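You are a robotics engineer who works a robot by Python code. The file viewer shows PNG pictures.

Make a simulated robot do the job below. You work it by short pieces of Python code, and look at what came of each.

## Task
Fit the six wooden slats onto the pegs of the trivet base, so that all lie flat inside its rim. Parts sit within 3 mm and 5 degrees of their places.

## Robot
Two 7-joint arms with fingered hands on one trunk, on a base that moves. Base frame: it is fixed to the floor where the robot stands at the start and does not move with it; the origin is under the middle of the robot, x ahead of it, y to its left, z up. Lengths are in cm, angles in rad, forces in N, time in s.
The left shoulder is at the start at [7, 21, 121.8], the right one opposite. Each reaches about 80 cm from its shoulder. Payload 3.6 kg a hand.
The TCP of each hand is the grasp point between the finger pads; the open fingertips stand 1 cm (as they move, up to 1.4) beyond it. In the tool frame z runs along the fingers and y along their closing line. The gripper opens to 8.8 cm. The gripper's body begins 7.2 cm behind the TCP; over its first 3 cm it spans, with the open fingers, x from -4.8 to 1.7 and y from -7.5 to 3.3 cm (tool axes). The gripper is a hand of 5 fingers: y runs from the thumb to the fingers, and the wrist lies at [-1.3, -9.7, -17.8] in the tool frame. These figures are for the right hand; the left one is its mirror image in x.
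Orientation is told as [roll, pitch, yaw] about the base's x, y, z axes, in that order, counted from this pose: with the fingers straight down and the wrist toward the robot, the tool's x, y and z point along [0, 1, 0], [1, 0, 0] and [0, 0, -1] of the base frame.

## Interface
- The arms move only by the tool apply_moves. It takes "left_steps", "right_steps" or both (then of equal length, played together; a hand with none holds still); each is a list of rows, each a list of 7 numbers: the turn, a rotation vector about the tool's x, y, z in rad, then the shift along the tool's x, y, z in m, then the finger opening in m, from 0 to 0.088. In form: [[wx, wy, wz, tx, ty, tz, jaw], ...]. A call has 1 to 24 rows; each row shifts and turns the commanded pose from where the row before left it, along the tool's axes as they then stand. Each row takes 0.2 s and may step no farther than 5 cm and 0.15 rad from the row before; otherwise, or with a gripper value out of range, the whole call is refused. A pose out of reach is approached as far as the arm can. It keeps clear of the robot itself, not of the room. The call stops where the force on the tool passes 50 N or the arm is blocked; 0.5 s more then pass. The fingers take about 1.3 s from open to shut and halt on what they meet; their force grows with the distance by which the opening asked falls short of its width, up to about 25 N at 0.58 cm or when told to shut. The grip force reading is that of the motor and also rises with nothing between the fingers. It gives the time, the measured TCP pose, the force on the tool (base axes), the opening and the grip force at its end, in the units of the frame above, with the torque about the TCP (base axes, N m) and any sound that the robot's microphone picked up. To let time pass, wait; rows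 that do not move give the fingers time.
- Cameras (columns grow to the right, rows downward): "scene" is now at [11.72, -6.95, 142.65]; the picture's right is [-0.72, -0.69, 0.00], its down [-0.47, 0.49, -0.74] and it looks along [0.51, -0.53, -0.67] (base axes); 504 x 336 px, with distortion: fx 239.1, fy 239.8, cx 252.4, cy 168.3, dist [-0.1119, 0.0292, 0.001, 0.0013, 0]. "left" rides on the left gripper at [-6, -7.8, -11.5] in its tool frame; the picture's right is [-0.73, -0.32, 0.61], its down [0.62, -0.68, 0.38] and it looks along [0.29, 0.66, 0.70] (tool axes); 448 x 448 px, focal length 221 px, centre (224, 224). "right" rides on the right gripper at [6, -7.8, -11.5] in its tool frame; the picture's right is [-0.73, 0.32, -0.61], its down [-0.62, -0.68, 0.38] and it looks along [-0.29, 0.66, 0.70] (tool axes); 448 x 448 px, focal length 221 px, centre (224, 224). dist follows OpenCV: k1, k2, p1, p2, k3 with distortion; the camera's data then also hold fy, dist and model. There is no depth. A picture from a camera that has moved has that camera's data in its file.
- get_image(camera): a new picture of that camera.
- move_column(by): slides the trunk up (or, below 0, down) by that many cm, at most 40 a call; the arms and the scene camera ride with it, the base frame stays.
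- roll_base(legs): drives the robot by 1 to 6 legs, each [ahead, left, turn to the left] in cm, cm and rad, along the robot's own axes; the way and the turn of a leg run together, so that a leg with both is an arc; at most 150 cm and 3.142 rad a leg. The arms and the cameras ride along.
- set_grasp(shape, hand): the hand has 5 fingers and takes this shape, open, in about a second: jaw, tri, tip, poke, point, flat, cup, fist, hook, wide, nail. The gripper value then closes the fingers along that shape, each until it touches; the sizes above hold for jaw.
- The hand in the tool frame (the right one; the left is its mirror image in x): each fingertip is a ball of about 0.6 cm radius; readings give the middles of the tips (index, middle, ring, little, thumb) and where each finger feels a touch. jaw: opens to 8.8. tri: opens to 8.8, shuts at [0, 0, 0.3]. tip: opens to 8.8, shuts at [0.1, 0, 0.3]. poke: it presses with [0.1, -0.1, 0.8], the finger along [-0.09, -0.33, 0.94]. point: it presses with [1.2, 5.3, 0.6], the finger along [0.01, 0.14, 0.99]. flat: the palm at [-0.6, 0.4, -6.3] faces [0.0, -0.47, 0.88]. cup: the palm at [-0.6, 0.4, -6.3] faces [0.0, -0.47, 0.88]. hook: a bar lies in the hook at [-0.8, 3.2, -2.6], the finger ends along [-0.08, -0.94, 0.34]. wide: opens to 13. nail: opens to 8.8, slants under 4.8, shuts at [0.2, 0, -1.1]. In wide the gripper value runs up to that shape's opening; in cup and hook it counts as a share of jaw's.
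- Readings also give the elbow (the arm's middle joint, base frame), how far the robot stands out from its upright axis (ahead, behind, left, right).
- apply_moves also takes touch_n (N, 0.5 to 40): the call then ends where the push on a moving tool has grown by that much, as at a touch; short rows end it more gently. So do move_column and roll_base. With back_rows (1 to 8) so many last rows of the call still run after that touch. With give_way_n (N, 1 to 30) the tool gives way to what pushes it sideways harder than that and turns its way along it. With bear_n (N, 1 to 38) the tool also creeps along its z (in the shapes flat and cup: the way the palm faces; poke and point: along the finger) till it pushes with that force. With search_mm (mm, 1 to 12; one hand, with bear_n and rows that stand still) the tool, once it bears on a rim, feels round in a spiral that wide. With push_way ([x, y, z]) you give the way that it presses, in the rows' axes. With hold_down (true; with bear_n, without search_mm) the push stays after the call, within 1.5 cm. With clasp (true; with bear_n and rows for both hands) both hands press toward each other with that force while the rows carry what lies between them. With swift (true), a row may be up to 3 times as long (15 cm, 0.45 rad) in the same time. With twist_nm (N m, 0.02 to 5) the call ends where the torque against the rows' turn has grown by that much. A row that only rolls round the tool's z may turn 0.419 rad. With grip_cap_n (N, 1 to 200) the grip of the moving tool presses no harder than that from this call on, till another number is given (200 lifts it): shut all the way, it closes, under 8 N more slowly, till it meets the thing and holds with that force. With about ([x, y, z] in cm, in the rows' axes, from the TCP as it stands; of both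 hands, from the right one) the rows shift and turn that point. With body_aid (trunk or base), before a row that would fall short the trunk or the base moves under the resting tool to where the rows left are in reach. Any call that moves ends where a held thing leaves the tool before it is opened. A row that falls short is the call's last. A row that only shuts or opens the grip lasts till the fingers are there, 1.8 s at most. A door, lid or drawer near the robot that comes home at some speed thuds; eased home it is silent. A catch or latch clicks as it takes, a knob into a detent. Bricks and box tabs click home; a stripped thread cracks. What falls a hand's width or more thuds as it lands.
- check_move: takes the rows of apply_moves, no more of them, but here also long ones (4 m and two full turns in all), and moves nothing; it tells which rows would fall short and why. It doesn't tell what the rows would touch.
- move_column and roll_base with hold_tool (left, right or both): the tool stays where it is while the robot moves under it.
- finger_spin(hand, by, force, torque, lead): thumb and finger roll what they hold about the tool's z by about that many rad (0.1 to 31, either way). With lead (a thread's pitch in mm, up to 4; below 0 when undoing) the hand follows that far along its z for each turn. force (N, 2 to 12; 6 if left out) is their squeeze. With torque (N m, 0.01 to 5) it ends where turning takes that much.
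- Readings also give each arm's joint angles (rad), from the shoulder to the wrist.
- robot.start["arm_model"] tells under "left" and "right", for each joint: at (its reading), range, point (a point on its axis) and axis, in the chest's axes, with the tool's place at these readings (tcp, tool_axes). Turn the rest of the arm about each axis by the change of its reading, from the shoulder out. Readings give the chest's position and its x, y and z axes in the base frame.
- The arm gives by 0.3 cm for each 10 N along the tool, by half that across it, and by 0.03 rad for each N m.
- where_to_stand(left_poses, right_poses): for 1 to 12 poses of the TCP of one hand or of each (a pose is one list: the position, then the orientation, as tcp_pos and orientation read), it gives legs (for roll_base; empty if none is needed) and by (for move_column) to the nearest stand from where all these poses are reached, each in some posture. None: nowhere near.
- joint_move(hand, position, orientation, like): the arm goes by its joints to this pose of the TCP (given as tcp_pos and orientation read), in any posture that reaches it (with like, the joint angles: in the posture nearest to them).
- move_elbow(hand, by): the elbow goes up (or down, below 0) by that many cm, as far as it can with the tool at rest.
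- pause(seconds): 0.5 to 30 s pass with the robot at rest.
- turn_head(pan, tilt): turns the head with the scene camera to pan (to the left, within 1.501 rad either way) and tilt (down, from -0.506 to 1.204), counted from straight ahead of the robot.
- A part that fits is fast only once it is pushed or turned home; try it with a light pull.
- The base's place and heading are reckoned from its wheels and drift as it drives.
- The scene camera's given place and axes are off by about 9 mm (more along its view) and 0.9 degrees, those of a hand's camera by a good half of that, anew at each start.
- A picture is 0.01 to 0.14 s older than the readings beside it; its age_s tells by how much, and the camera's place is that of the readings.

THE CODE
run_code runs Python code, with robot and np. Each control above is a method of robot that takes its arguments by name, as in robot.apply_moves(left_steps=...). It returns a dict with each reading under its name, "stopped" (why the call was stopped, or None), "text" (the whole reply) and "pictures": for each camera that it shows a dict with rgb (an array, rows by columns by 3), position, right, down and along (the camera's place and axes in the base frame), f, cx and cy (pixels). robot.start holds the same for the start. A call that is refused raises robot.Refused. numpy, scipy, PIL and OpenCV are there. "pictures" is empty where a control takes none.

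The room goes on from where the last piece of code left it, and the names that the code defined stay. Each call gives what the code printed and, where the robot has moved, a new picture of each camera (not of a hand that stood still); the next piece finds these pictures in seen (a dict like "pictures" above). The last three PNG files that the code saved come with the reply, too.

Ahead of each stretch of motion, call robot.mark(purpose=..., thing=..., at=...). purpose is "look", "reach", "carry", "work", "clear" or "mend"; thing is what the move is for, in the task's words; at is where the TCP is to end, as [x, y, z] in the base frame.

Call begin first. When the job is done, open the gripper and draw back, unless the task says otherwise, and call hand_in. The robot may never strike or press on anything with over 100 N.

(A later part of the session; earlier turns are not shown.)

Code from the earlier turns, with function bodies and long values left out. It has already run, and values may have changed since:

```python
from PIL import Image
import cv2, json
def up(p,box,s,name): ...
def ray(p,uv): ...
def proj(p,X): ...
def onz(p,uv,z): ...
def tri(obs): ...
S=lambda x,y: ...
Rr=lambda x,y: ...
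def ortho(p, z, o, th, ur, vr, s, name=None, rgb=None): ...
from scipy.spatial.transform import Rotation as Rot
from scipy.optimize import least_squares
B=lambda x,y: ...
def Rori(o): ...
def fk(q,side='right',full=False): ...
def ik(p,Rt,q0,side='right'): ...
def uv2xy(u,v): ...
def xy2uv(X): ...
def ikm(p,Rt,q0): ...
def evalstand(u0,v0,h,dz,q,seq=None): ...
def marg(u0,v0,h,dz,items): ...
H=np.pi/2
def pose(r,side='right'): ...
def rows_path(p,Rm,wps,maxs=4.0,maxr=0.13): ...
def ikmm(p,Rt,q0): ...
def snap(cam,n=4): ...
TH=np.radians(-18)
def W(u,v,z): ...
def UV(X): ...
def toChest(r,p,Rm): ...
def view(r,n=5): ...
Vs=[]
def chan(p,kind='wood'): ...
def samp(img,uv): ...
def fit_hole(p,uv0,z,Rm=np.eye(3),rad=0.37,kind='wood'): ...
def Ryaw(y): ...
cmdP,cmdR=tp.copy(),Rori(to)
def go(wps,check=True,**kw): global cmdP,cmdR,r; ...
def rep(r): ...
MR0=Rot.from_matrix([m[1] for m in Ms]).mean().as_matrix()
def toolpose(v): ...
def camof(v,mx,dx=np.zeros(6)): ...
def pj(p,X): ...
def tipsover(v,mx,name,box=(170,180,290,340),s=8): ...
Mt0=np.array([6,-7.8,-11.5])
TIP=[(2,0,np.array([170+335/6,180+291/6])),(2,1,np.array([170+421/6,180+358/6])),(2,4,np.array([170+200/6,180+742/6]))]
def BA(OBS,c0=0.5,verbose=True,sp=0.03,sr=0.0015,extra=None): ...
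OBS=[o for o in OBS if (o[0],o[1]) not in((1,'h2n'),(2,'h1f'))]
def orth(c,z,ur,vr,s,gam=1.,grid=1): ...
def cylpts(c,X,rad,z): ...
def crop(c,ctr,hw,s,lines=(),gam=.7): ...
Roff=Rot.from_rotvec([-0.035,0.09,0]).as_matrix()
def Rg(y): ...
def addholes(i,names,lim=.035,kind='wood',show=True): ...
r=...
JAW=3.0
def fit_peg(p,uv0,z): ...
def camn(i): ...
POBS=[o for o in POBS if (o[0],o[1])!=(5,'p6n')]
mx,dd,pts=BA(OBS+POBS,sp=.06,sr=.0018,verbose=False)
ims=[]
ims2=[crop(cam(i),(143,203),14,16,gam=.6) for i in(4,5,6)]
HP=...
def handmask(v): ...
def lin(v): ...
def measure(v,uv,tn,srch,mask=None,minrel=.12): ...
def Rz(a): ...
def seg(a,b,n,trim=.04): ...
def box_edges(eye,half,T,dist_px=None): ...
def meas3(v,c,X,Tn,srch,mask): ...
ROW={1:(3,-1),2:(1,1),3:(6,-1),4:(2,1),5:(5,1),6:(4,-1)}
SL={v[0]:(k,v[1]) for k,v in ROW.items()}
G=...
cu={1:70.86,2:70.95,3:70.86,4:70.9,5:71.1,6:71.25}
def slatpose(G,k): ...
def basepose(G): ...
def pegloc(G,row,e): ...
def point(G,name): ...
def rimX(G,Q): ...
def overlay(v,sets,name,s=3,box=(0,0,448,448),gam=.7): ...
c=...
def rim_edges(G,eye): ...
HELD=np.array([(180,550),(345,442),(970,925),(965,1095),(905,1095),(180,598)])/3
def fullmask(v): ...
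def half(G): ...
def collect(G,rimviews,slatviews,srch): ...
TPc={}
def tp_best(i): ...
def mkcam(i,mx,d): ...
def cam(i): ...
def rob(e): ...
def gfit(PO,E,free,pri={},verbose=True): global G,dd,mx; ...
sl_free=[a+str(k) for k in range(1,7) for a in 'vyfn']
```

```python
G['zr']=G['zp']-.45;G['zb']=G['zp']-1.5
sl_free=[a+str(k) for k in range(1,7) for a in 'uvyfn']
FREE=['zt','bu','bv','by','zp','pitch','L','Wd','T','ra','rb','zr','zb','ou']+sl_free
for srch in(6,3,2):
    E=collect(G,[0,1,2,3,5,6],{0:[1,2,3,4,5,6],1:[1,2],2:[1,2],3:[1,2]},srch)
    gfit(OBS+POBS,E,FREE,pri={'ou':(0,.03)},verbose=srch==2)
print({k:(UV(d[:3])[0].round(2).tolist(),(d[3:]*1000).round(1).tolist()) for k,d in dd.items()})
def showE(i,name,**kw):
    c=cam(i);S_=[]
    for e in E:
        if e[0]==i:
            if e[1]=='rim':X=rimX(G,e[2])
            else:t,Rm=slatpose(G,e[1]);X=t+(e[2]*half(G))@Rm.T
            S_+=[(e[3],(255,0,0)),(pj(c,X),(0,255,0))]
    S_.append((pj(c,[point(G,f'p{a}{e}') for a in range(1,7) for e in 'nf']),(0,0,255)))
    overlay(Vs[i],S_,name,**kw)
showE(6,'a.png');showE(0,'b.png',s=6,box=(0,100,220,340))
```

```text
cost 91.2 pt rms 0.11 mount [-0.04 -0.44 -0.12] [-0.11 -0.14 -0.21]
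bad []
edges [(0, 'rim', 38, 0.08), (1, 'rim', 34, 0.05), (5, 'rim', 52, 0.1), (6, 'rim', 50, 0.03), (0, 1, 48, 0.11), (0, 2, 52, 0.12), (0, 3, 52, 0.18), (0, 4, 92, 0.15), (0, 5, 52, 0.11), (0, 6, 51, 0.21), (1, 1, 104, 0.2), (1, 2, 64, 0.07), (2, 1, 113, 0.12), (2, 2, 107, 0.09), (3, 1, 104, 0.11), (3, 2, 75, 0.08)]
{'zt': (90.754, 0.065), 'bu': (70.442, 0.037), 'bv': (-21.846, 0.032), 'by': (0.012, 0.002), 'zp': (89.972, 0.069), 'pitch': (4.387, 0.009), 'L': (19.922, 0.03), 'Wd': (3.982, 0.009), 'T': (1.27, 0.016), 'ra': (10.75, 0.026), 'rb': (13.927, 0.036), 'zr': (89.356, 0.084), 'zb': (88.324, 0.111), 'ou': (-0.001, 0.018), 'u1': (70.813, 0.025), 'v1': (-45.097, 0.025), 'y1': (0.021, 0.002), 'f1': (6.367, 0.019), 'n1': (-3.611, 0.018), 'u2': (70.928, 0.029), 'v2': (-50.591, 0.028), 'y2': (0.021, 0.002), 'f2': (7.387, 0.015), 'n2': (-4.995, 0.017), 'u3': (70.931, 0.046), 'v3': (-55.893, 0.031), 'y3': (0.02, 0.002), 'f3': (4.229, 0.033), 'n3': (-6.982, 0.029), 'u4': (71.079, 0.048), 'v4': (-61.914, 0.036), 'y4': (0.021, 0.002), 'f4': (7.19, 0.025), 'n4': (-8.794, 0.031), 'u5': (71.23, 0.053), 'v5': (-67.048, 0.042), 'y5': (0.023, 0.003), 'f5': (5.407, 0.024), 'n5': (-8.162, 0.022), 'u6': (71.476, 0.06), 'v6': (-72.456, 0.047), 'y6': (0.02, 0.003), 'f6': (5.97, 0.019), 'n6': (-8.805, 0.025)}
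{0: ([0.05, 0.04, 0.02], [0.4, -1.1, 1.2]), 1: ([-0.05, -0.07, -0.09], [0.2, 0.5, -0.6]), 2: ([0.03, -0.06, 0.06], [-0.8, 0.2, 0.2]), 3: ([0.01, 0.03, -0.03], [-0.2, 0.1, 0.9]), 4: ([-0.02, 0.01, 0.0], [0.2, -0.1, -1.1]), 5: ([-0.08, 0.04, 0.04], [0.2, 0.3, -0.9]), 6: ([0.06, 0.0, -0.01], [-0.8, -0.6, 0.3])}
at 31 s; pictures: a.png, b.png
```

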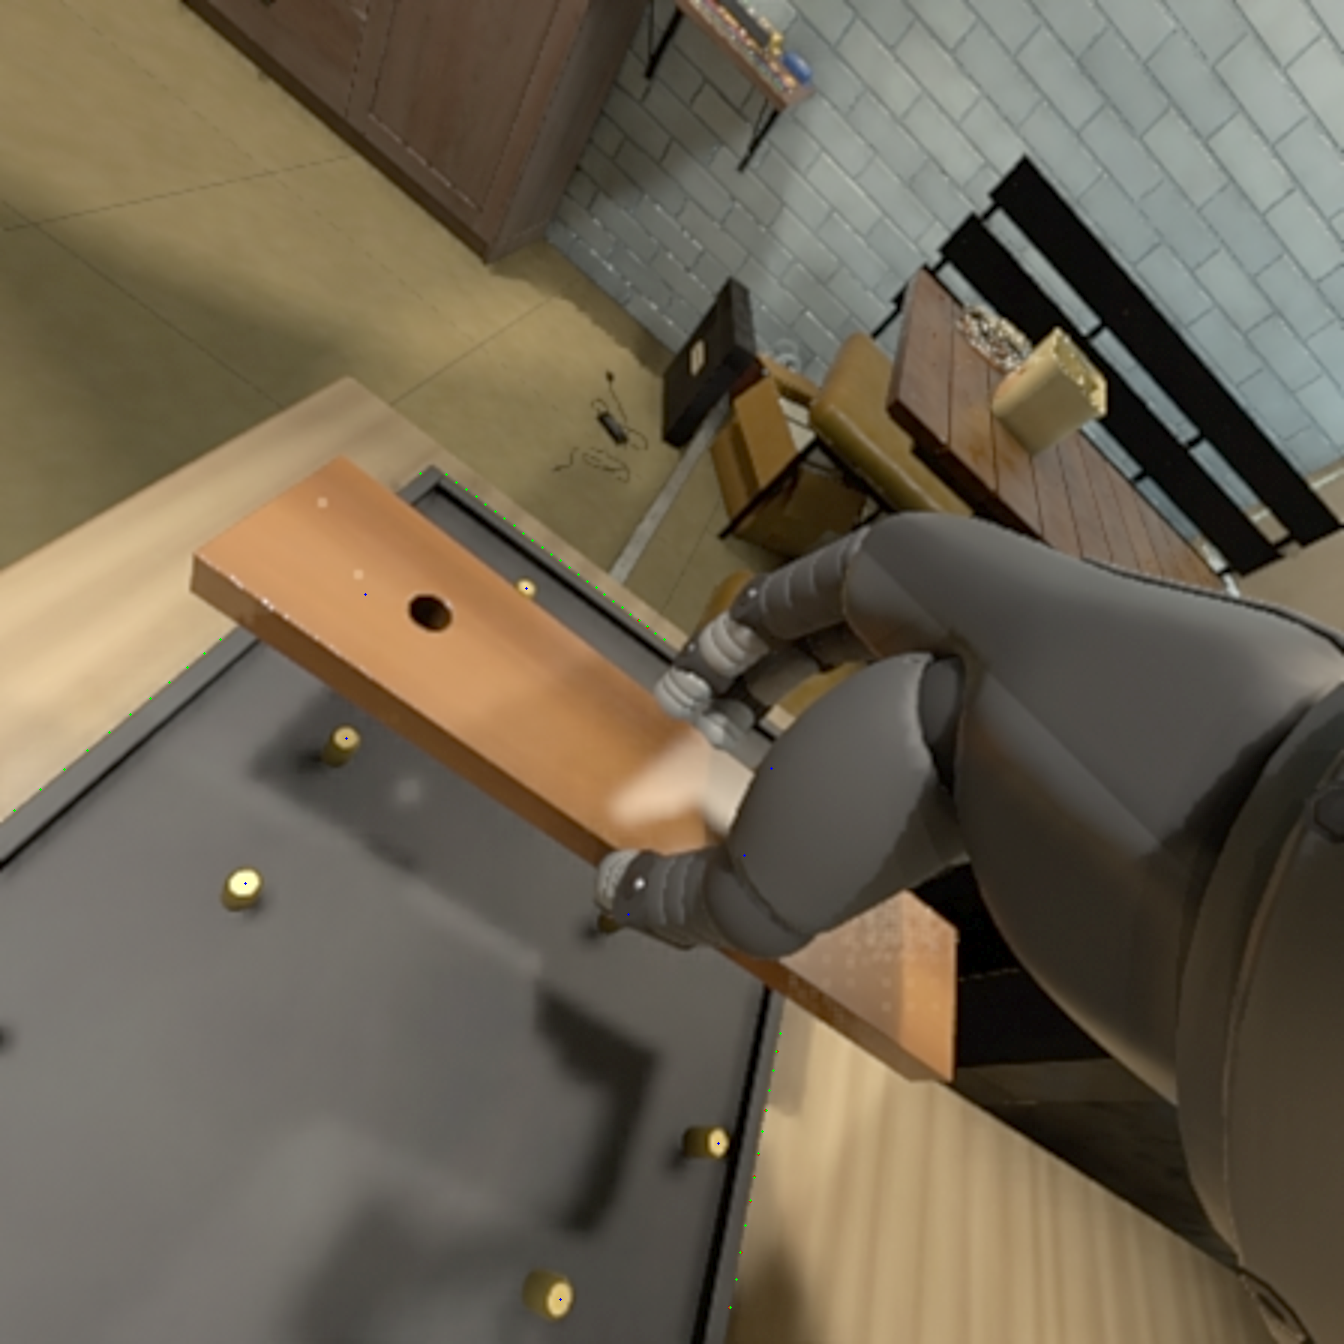

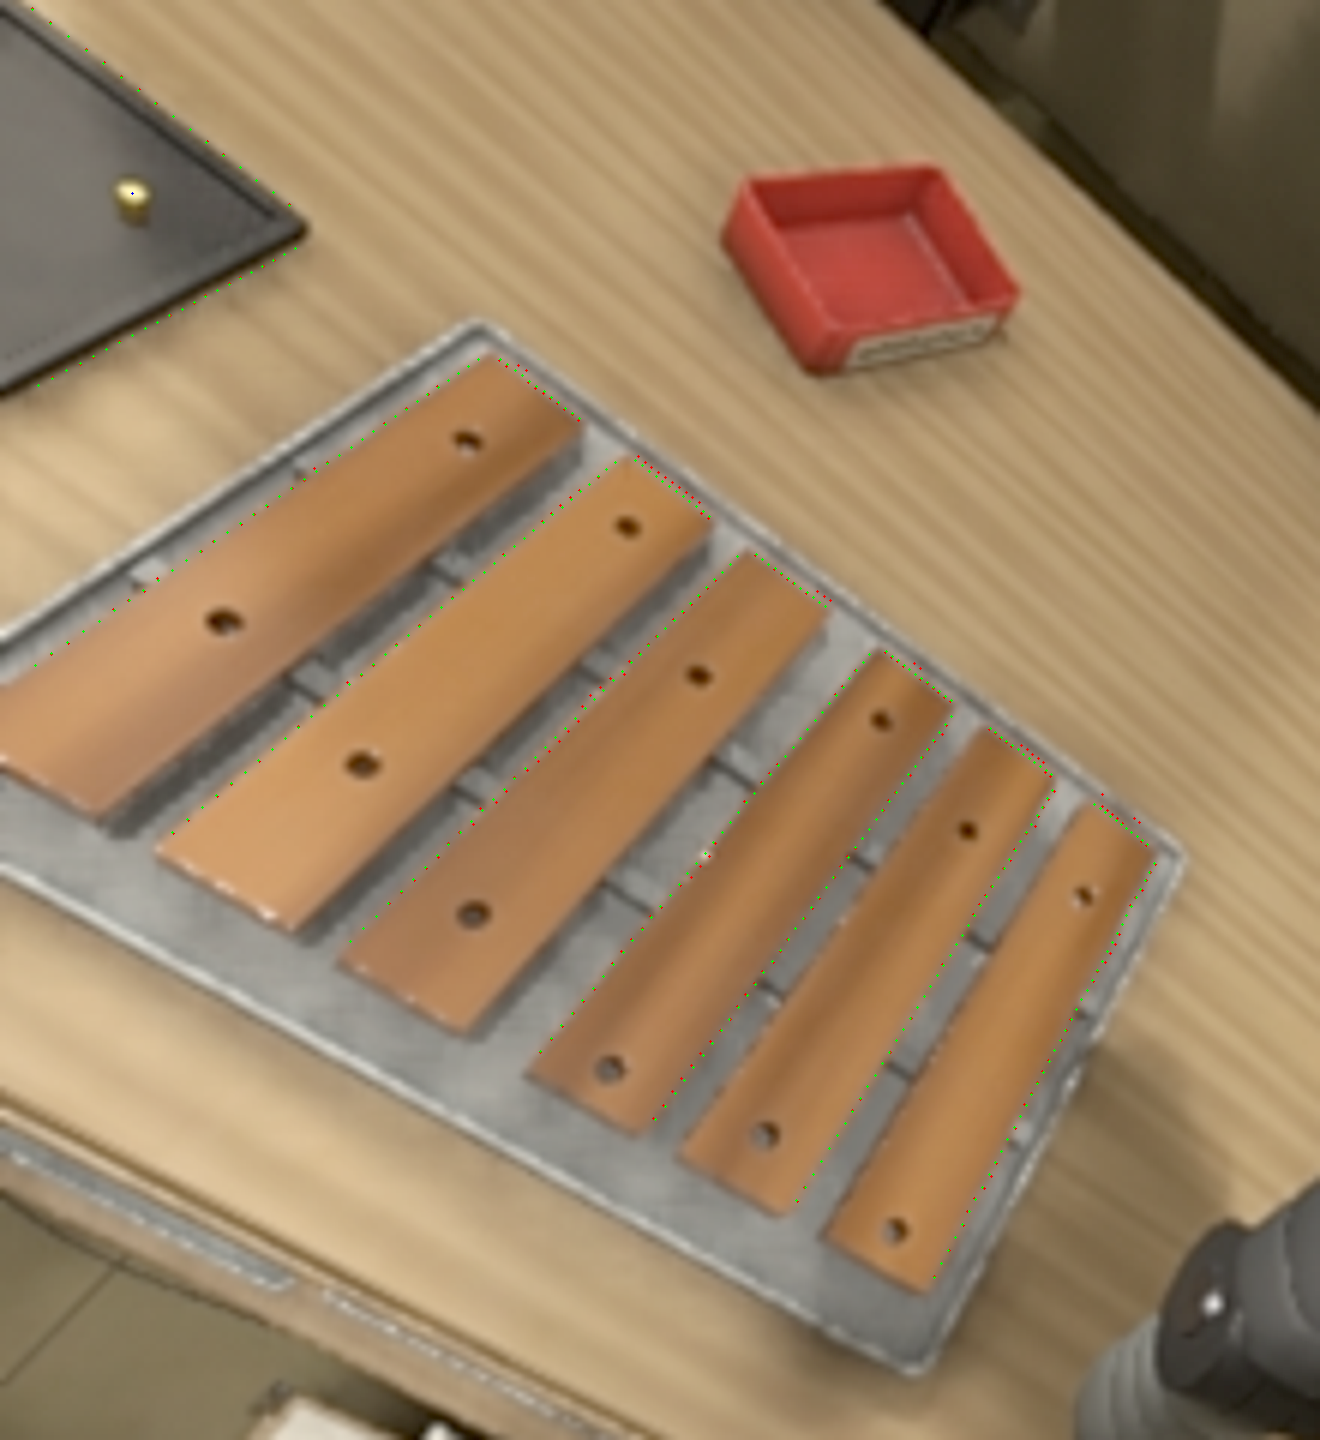

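```python
G.update(L=20.,Wd=4.,pitch=4.4,ou=0.,f1=6.4,n1=-3.6,f2=7.4,n2=-5.,f3=4.2,n3=-7.,f4=7.2,n4=-8.8,f5=5.4,n5=-8.2,f6=6.,n6=-8.8)
FREE=['zt','bu','bv','by','zp','T','ra','rb','zr','zb']+[a+str(k) for k in range(1,7) for a in 'uvy']
gfit(OBS+POBS,E,FREE)
def fit_held(i,k,sgn,x0=None,name=None,freeT=False):
    """pose of the held slat in the tool frame; sgn=+1 if its f end lies along tool +x"""
    v=Vs[i];Rm=Rot.from_rotvec(mx[3:6]).as_matrix()@MR0
    c=dict(position=Mt0+mx[:3],right=Rm[:,0],down=Rm[:,1],along=Rm[:,2],f=220.9,cx=223.5,cy=223.5,rgb=v['rgb'])
    Rb=Roff.T@np.diag([sgn,-sgn,-1.]);x=np.zeros(7) if x0 is None else x0.copy()
    un=lambda x:(x[:3],Rot.from_rotvec(x[3:6]).as_matrix()@Rb,half(G)+[0,0,x[6]])
    mask=handmask(v);an=np.linspace(0,2*np.pi,24,endpoint=False)
    for srch in(7,4,2.5,2):
        t,R_,h=un(x);Q,T_=box_edges(R_.T@(c['position']-t),h[:2],h[2])
        m,nn,ok=meas3(v,c,t+(Q*h)@R_.T,T_@R_.T,srch,mask);Q,m,nn=Q[ok],m[ok],nn[ok]
        HO=[]
        for e in 'fn':
            Xl=np.array([G[e+str(k)],0,0]);X=t+R_@Xl;uv=pj(c,X)[0];q=uv.round().astype(int)
            if mask[q[1]-8:q[1]+9,q[0]-8:q[0]+9].any(): continue
            C=Xl+.46*np.c_[np.cos(an),np.sin(an),0*an];mm,n2,o2=meas3(v,c,t+C@R_.T,np.c_[-np.sin(an),np.cos(an),0*an]@R_.T,min(srch,4),None)
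            if o2.sum()>12:HO.append((Xl,(C-Xl)[o2]/.46,mm[o2],n2[o2]))
        def f(y,raw=False):
            t,R_,h=un(y);a=((pj(c,t+(Q*h)@R_.T)-m)*nn).sum(1)
            b=[((pj(c,t+(Xl+y[7]*D)@R_.T)-mm)*n2).sum(1) for Xl,D,mm,n2 in HO]
            if raw:return a,b
            sg=.1*srch
            return np.concatenate([.4*rob(a/sg)]+[.5*rob(e/sg) for e in b]+[y[:3]/.5,y[3:6]/.05,[y[6]/(.2 if freeT else .003),(y[7]-.46)/.05]])
        s=least_squares(f,np.r_[x,.46],x_scale='jac');x=s.x[:7]
    a,b=f(s.x,True);sd=np.sqrt(np.diag(np.linalg.inv(s.jac.T@s.jac)))
    print('held',i,x[:3].round(3).tolist(),x[3:].round(4).tolist(),'r %.3f'%s.x[7],'n',len(a),'med %.2f'%np.median(np.abs(a)),[round(float(np.median(np.abs(e))),2) for e in b],'sd',sd[:6].round(3).tolist())
    t,R_,h=un(x)
    if name:overlay(v,[(m,(255,0,0)),(pj(c,t+(Q*h)@R_.T),(0,255,0))]+[(pj(c,t+(Xl+s.x[7]*D)@R_.T),(0,255,0)) for Xl,D,_,_ in HO],name,s=5,box=(45,130,335,380))
    v['hx']=x;v['hpose']=(t,R_);return x
for i in(4,5,6): x=fit_held(i,1,1,name='a.png' if i==6 else None,freeT=True)
def report(i,k):
    c=cam(i);t,R_=Vs[i]['hpose'];t=c['T']+c['RT']@t;R_=c['RT']@R_;row,s=ROW[k];bt,bR=basepose(G)
    for e in 'fn':
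        X=t+R_@[G[e+str(k)],0,-G['T']];pe=e if s>0 else 'fn'[e=='f']
        print('hole bottom - peg top',pe,UV(X-point(G,f'p{row}{pe}'))[0].round(3).tolist())
    print('tilt',(bR.T@R_[:,2]).round(4).tolist(),'TCP est - cmd',UV(c['T']-cmdP)[0].round(3).tolist(),Rot.from_matrix(c['RT']@cmdR.T).as_rotvec().round(4).tolist())
report(6,1)
c=cam(4);t,R_=Vs[4]['hpose'];print('in tray',UV(c['T']+c['RT']@t),(c['RT']@R_)[:,2].round(4).tolist())
```

```text
cost 96.8 pt rms 0.11 mount [-0.03 -0.43 -0.13] [-0.07 -0.13 -0.16]
bad []
edges [(0, 'rim', 38, 0.08), (1, 'rim', 34, 0.06), (5, 'rim', 52, 0.1), (6, 'rim', 50, 0.03), (0, 1, 48, 0.1), (0, 2, 52, 0.12), (0, 3, 52, 0.33), (0, 4, 92, 0.17), (0, 5, 52, 0.11), (0, 6, 51, 0.22), (1, 1, 104, 0.19), (1, 2, 64, 0.11), (2, 1, 113, 0.14), (2, 2, 107, 0.12), (3, 1, 104, 0.11), (3, 2, 75, 0.1)]
{'zt': (90.705, 0.061), 'bu': (70.47, 0.033), 'bv': (-21.819, 0.024), 'by': (0.011, 0.002), 'zp': (89.911, 0.063), 'T': (1.271, 0.015), 'ra': (10.797, 0.012), 'rb': (13.982, 0.021), 'zr': (89.256, 0.07), 'zb': (88.32, 0.092), 'u1': (70.799, 0.024), 'v1': (-45.12, 0.024), 'y1': (0.02, 0.002), 'u2': (70.915, 0.028), 'v2': (-50.623, 0.024), 'y2': (0.02, 0.002), 'u3': (70.947, 0.034), 'v3': (-55.93, 0.026), 'y3': (0.019, 0.002), 'u4': (71.063, 0.041), 'v4': (-61.96, 0.028), 'y4': (0.02, 0.002), 'u5': (71.232, 0.049), 'v5': (-67.095, 0.033), 'y5': (0.022, 0.003), 'u6': (71.431, 0.056), 'v6': (-72.509, 0.035), 'y6': (0.02, 0.003)}
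held 4 [0.045, -0.03, -0.032] [-0.0062, -0.0039, 0.0281, -0.027] r 0.466 n 101 med 0.15 [0.09] sd [0.009, 0.015, 0.019, 0.006, 0.002, 0.001]
held 5 [0.043, -0.241, -0.312] [0.0217, -0.0119, 0.0438, -0.13] r 0.459 n 102 med 0.12 [0.12] sd [0.011, 0.019, 0.024, 0.007, 0.003, 0.002]
held 6 [0.003, 0.024, 0.086] [-0.0043, 0.0171, 0.0127, -0.0049] r 0.464 n 98 med 0.08 [0.06] sd [0.009, 0.017, 0.022, 0.006, 0.003, 0.001]
hole bottom - peg top n [0.3, -0.045, 5.88]
hole bottom - peg top f [0.298, -0.243, 5.67]
tilt [0.0209, -0.0037, 0.9998] TCP est - cmd [0.082, -0.122, 0.012] [0.0013, 0.0032, -0.0044]
in tray [[ 70.79 -44.66  90.84]] [0.0039, -0.0003, 1.0]
at 31 s; pictures: a.png
```

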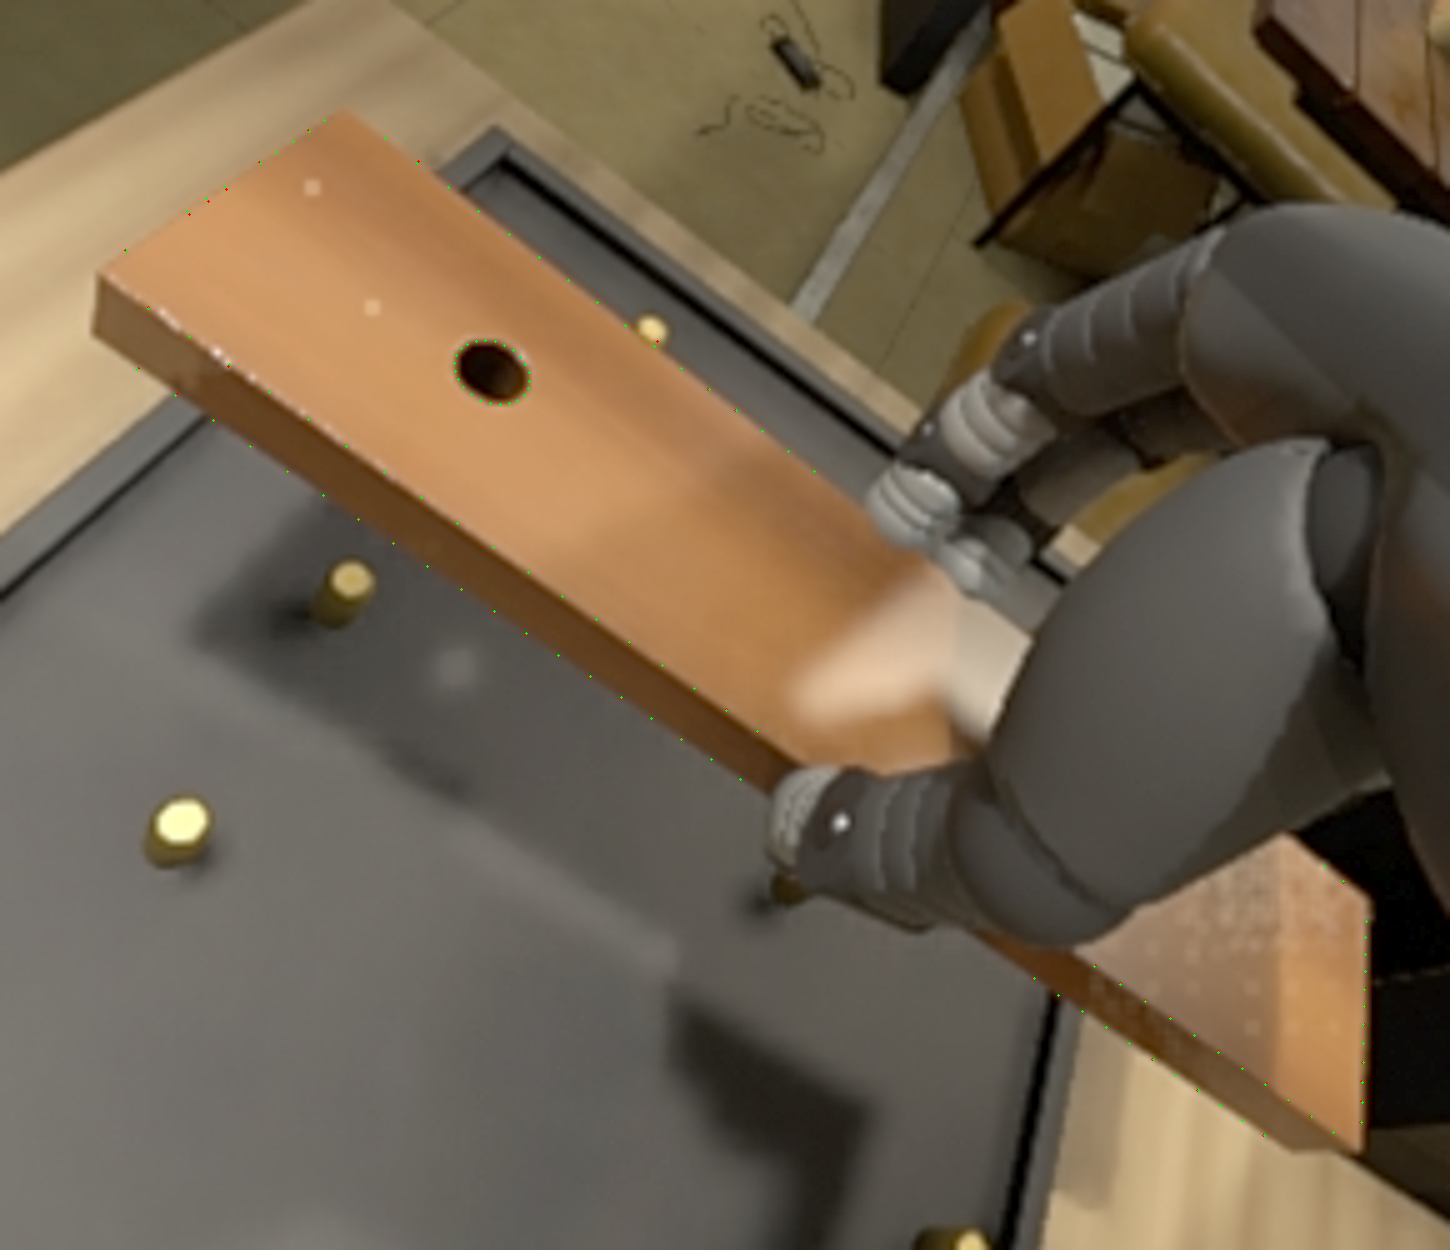

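```python
def target(i,k,h):
    """commanded tool pose that puts the slat's underside h above the peg tops"""
    c=cam(i);t,R_=Vs[i]['hpose'];row,s=ROW[k];bt,bR=basepose(G)
    Rs=bR@np.diag([s,s,1.]);ts=bt+bR@[0,(3.5-row)*G['pitch'],G['zp']+h+G['T']]
    RT=Rs@R_.T;T=ts-RT@t
    return cmdP+T-c['T'],RT@c['RT'].T@cmdR
placed=[]
def slatmask(c,ks,m):
    for k in ks:
        t,R_=rowpose(k);C=np.array([[a,b,z] for a in(-1,1) for b in(-1,1) for z in(0,-1)])*half(G)
        X=t+C@R_.T
        # clip to in front of the camera
        X=np.array([a*(1-w)+b*w for a in X for b in X for w in(0,.25,.5)]);X=X[(X-c['position'])@c['along']>3]
        if len(X)>3:cv2.fillConvexPoly(m,cv2.convexHull(np.clip(pj(c,X),-2000,2000).astype(np.int32)),1)
    return m
def rowpose(k):
    row,s=ROW[k];bt,bR=basepose(G);return bt+bR@[0,(3.5-row)*G['pitch'],G.get('zs',G['zp']+.1)],bR@np.diag([s,s,1.])
def localize(i,name=None):
    v=Vs[i];dd[i]=np.zeros(6)
    for srch in(5,2.5):
        c=cam(i);mask=fullmask(v);pm=cv2.dilate(slatmask(c,placed,np.zeros_like(mask)),np.ones((7,7),np.uint8));mask2=mask|pm;PO=[]
        for row in range(1,7):
            if SL[row][0] in placed: continue
            for e in 'nf':
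                n=f'p{row}{e}';X=point(G,n);uv=pj(c,X)[0];q=uv.round().astype(int)
                if (X-c['position'])@c['along']<3 or q.min()<7 or q.max()>440 or mask2[q[1]-2:q[1]+3,q[0]-2:q[0]+3].any():continue
                g=fit_peg(c,uv,X[2])
                if g is not None and g[2]<.02 and .24<g[1]<.33:PO.append((i,n,g[0]))
        t,Rm=basepose(G);Q,T_=rim_edges(G,Rm.T@(c['position']-t));X=rimX(G,Q)
        m,nn,ok=meas3(v,c,X,T_@Rm.T,srch,mask2);X,m,nn,Q=X[ok],m[ok],nn[ok],Q[ok]
        PX=np.array([point(G,o[1]) for o in PO]).reshape(-1,3);Puv=np.array([o[2] for o in PO]).reshape(-1,2)
        def f(d,raw=False):
            c=mkcam(i,mx,d);a=(pj(c,PX)-Puv).ravel();b=((pj(c,X)-m)*nn).sum(1)
            if raw:return a,b
            return np.r_[rob(a/(.06*srch)),.35*rob(b/(.08*srch)),d[:3]/.05,d[3:]/.0014]
        s=least_squares(f,dd[i],x_scale='jac');dd[i]=s.x
    a,b=f(s.x,True);sd=np.sqrt(np.diag(np.linalg.inv(s.jac.T@s.jac)))
    print('loc',i,[o[1] for o in PO],a.round(2).tolist(),'rim',len(b),'%.2f'%np.median(np.abs(b)),'d',UV(s.x[:3])[0].round(3).tolist(),(s.x[3:]*1000).round(1).tolist(),'sd',sd[:3].round(3).tolist())
    v['PO']=PO;v['E']=(i,'rim',Q,m,nn)
    if name:
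        c=cam(i);S_=[(m,(255,0,0)),(pj(c,X),(0,255,0)),(pj(c,[point(G,f'p{a}{e}') for a in range(1,7) for e in 'nf']),(0,0,255))]
        if 'hpose' in v:
            t,R_=v['hpose'];t=c['T']+c['RT']@t;R_=c['RT']@R_;Q,_=box_edges(R_.T@(c['position']-t),half(G)[:2],G['T']);S_.append((pj(c,t+(Q*half(G))@R_.T),(0,255,255)))
        overlay(v,S_,name)
def look(k,sgn,x0=None):
    v=view(r,6);v['held']=1;v['cmd']=(cmdP.copy(),cmdR.copy());Vs.append(v);i=len(Vs)-1
    fit_held(i,k,sgn,x0);localize(i,'a.png');report(i,k);return i
fit_held(6,1,1)
p1,R1=target(6,1,0.4);print(UV(p1),Rot.from_matrix(R1@cmdR.T).as_rotvec())
go([(p1,R1,JAW,3)],touch_n=4)
i=look(1,1,Vs[6]['hx'])
```

```text
held 6 [0.004, 0.027, 0.088] [-0.005, 0.0168, 0.0127, -0.0001] r 0.464 n 98 med 0.07 [0.06] sd [0.008, 0.012, 0.018, 0.005, 0.002, 0.001]
[[ 70.37 -19.53  91.66]] [-0.01 -0.02  0.02]
stop: None uvz [ 70.56 -19.78  91.63] ori [0.073, -0.029, 1.591] cmd err [ 0.18 -0.26 -0.03] F [-0.48 -0.47 -0.2 ] T [0.01, 0.0, -0.01] w 3.32 g 14.0
  q [1.51, 0.162, -2.44, 1.285, -0.098, 0.414, 1.52] tips [[0.69, 2.48, 0.28], [-0.81, 2.26, 0.39], [-0.1, -2.39, 0.17]]
held 7 [0.006, 0.018, 0.07] [-0.0041, 0.0152, 0.0137, -0.0003] r 0.465 n 100 med 0.07 [0.07] sd [0.008, 0.011, 0.017, 0.005, 0.002, 0.001]
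loc 7 ['p1n', 'p4n', 'p4f'] [0.03, -0.03, -0.0, -0.06, -0.0, -0.02] rim 48 0.08 d [-0.042, 0.098, 0.042] [-0.7, -0.2, -0.0] sd [0.007, 0.007, 0.009]
hole bottom - peg top n [-0.028, -0.018, 0.439]
hole bottom - peg top f [-0.028, -0.04, 0.461]
tilt [-0.0022, 0.0043, 1.0] TCP est - cmd [0.053, -0.139, 0.048] [-0.0021, 0.0037, -0.0057]
at 33 s; pictures: scene, right, a.png
```

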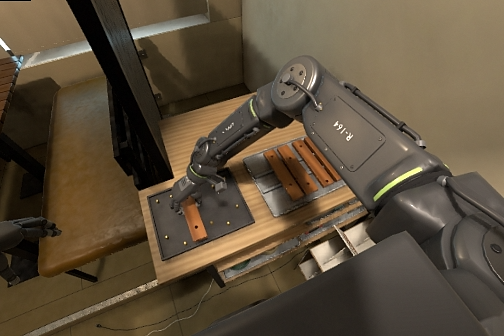

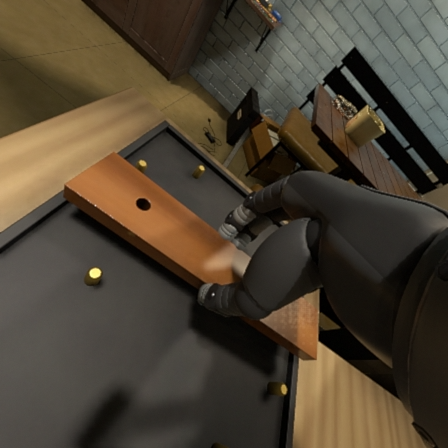

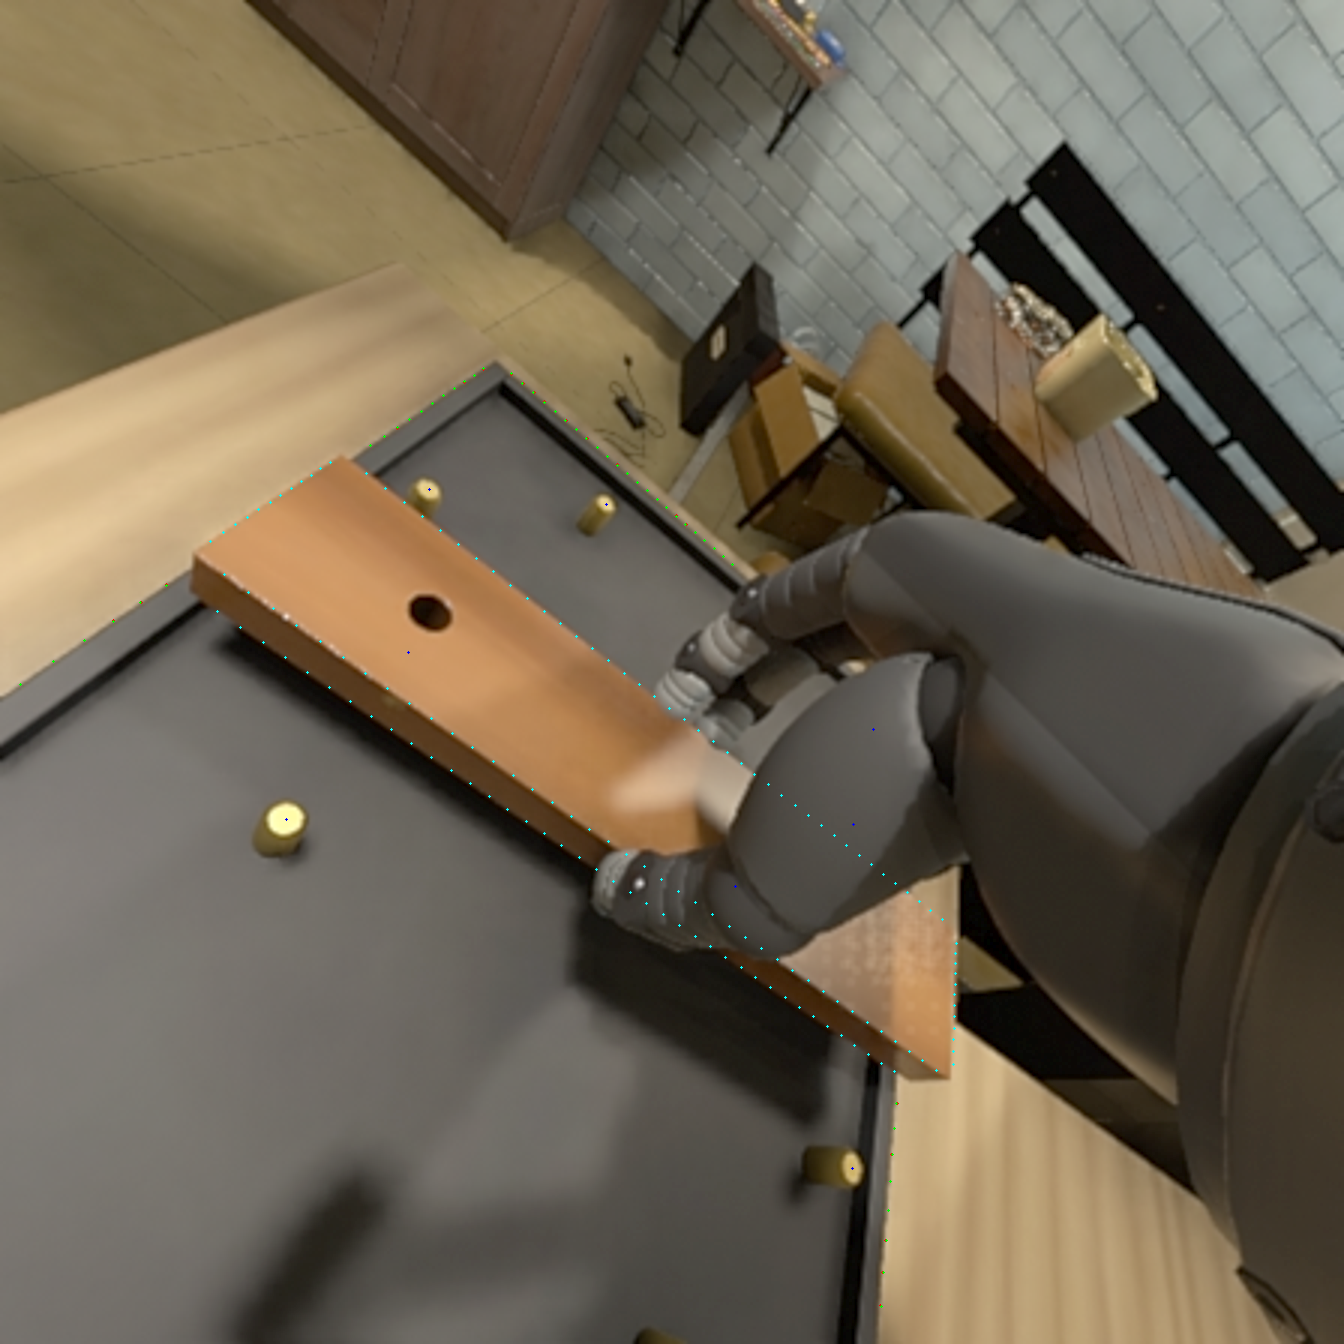

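```python
p1,R1=target(i,1,0.15);p2,R2=target(i,1,-1.3)
go([(p1,R1,JAW,1),(p2,R2,JAW,6)],touch_n=3,check=False)
print(r['text'][:300])
i=look(1,1,Vs[i]['hx'])
```

```text
stop: None uvz [ 70.34 -19.48  89.91] ori [0.073, -0.033, 1.599] cmd err [-0.06  0.02  0.01] F [ 0.21 -0.98  0.3 ] T [-0.01, -0.04, 0.02] w 3.29 g 13.4
  q [1.403, 0.199, -2.314, 1.222, -0.356, 0.447, 1.662] tips [[0.69, 2.3, 0.23], [-0.81, 2.26, 0.39], [-0.01, -2.44, 0.17]]
time: 35.3
left_tcp_pos: [61.06, -10.27, 111.93]
left_orientation: [-0.001, -0.003, -1.117]
left_force: [-0.2, 1.3, 0.6]
left_torque: [-0.05, 0.01, -0.03]
left_gripper_width: 8.77
left_grasp_force: 0.0
left_shape: jaw
left_fingertips: [[-0.49, 4.85, 0.22], [0.91, 4.96, 0.3], [2.34, 5.01, 0.07], [3.5
held 8 [0.037, -0.017, 0.067] [-0.005, 0.0094, 0.0218, 0.0] r 0.456 n 95 med 0.05 [0.16] sd [0.014, 0.011, 0.016, 0.005, 0.003, 0.002]
loc 8 ['p1n', 'p2n', 'p4n', 'p4f'] [0.0, -0.02, -0.02, -0.04, 0.05, 0.01, -0.05, 0.04] rim 57 0.06 d [-0.03, -0.037, 0.037] [0.3, 0.3, 0.3] sd [0.005, 0.006, 0.007]
hole bottom - peg top n [-0.073, 0.103, -1.344]
hole bottom - peg top f [-0.073, 0.065, -1.274]
tilt [-0.007, 0.0003, 1.0] TCP est - cmd [-0.0, -0.024, 0.045] [-0.0031, 0.0024, -0.001]
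at 35 s; pictures: scene, right, a.png
```

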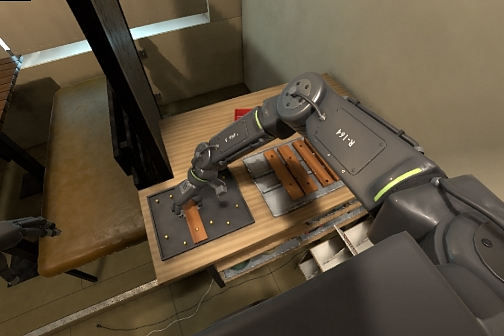

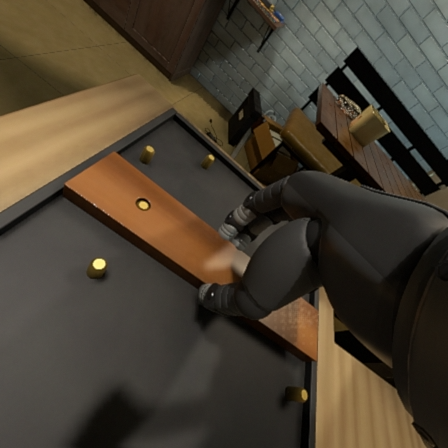

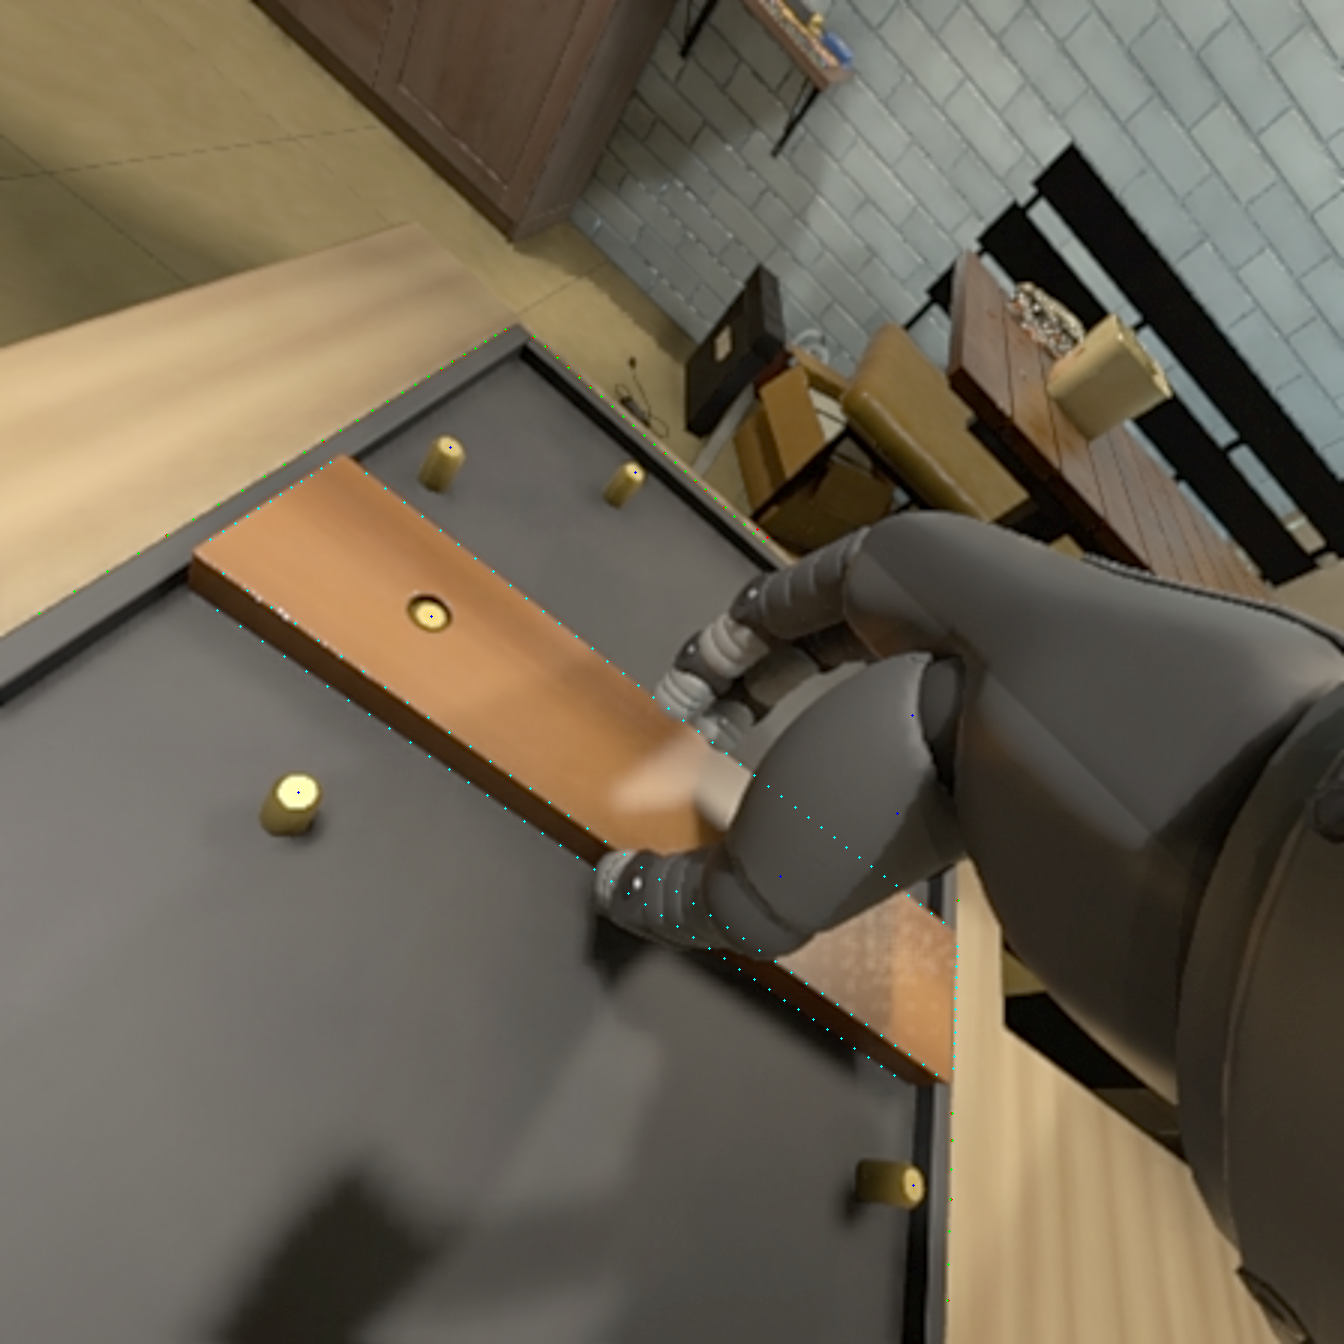

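```python
for j in(7,8): POBS+=Vs[j]['PO'];E.append(Vs[j]['E'])
placed.append(1);G['zs']=G['zp']-.03
Roff=Rot.from_rotvec([-0.035,0,0]).as_matrix()
OP=4.8
def release_and_go(wps,up=2.2,op=OP):
    global r,cmdP
    p=cmdP.copy()
    return go([(p,cmdR,op,1),(p+[0,0,up],cmdR,op,2)]+wps,maxs=4.5)
def gapcenter(k): # v of the gap right of slat k, at its middle
    u=G[f'u{k}'];return (G[f'v{k}']+G[f'v{k+1}']+(u-G[f'u{k+1}'])*G[f'y{k+1}'])/2
k=2;hv=gapcenter(2)+3.08;print(hv)
robot.mark(purpose='clear',thing='first wooden slat',at=[float(a) for a in cmdP+[0,0,2.2]])
robot.mark(purpose='reach',thing='second wooden slat',at=[float(a) for a in W(G['u2'],hv,90.8)])
if release_and_go([(W(70.6,-27,94.5),Rg(H+.015),OP),(W(G['u2'],-45,94.5),Rg(H+G['y2']),OP),(W(G['u2'],hv,92.8),Rg(H+G['y2']),OP,2)]):
    Vs.append(view(r));up(Vs[-1],(0,0,448,448),3,'a.png')
```

```text
-50.19707899152772
stop: None uvz [ 70.86 -50.59  92.67] ori [-0.001, -0.037, 1.584] cmd err [-0.05 -0.39 -0.13] F [-0.34  0.73  0.  ] T [0.04, 0.03, 0.02] w 4.83 g 0.1
  q [1.389, 0.902, -2.166, 1.236, -0.492, 0.855, 1.222] tips [[0.69, 3.0, 0.41], [-0.76, 2.99, 0.4], [-0.03, -3.09, 0.26]]
at 39 s; pictures: scene, right, a.png
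```

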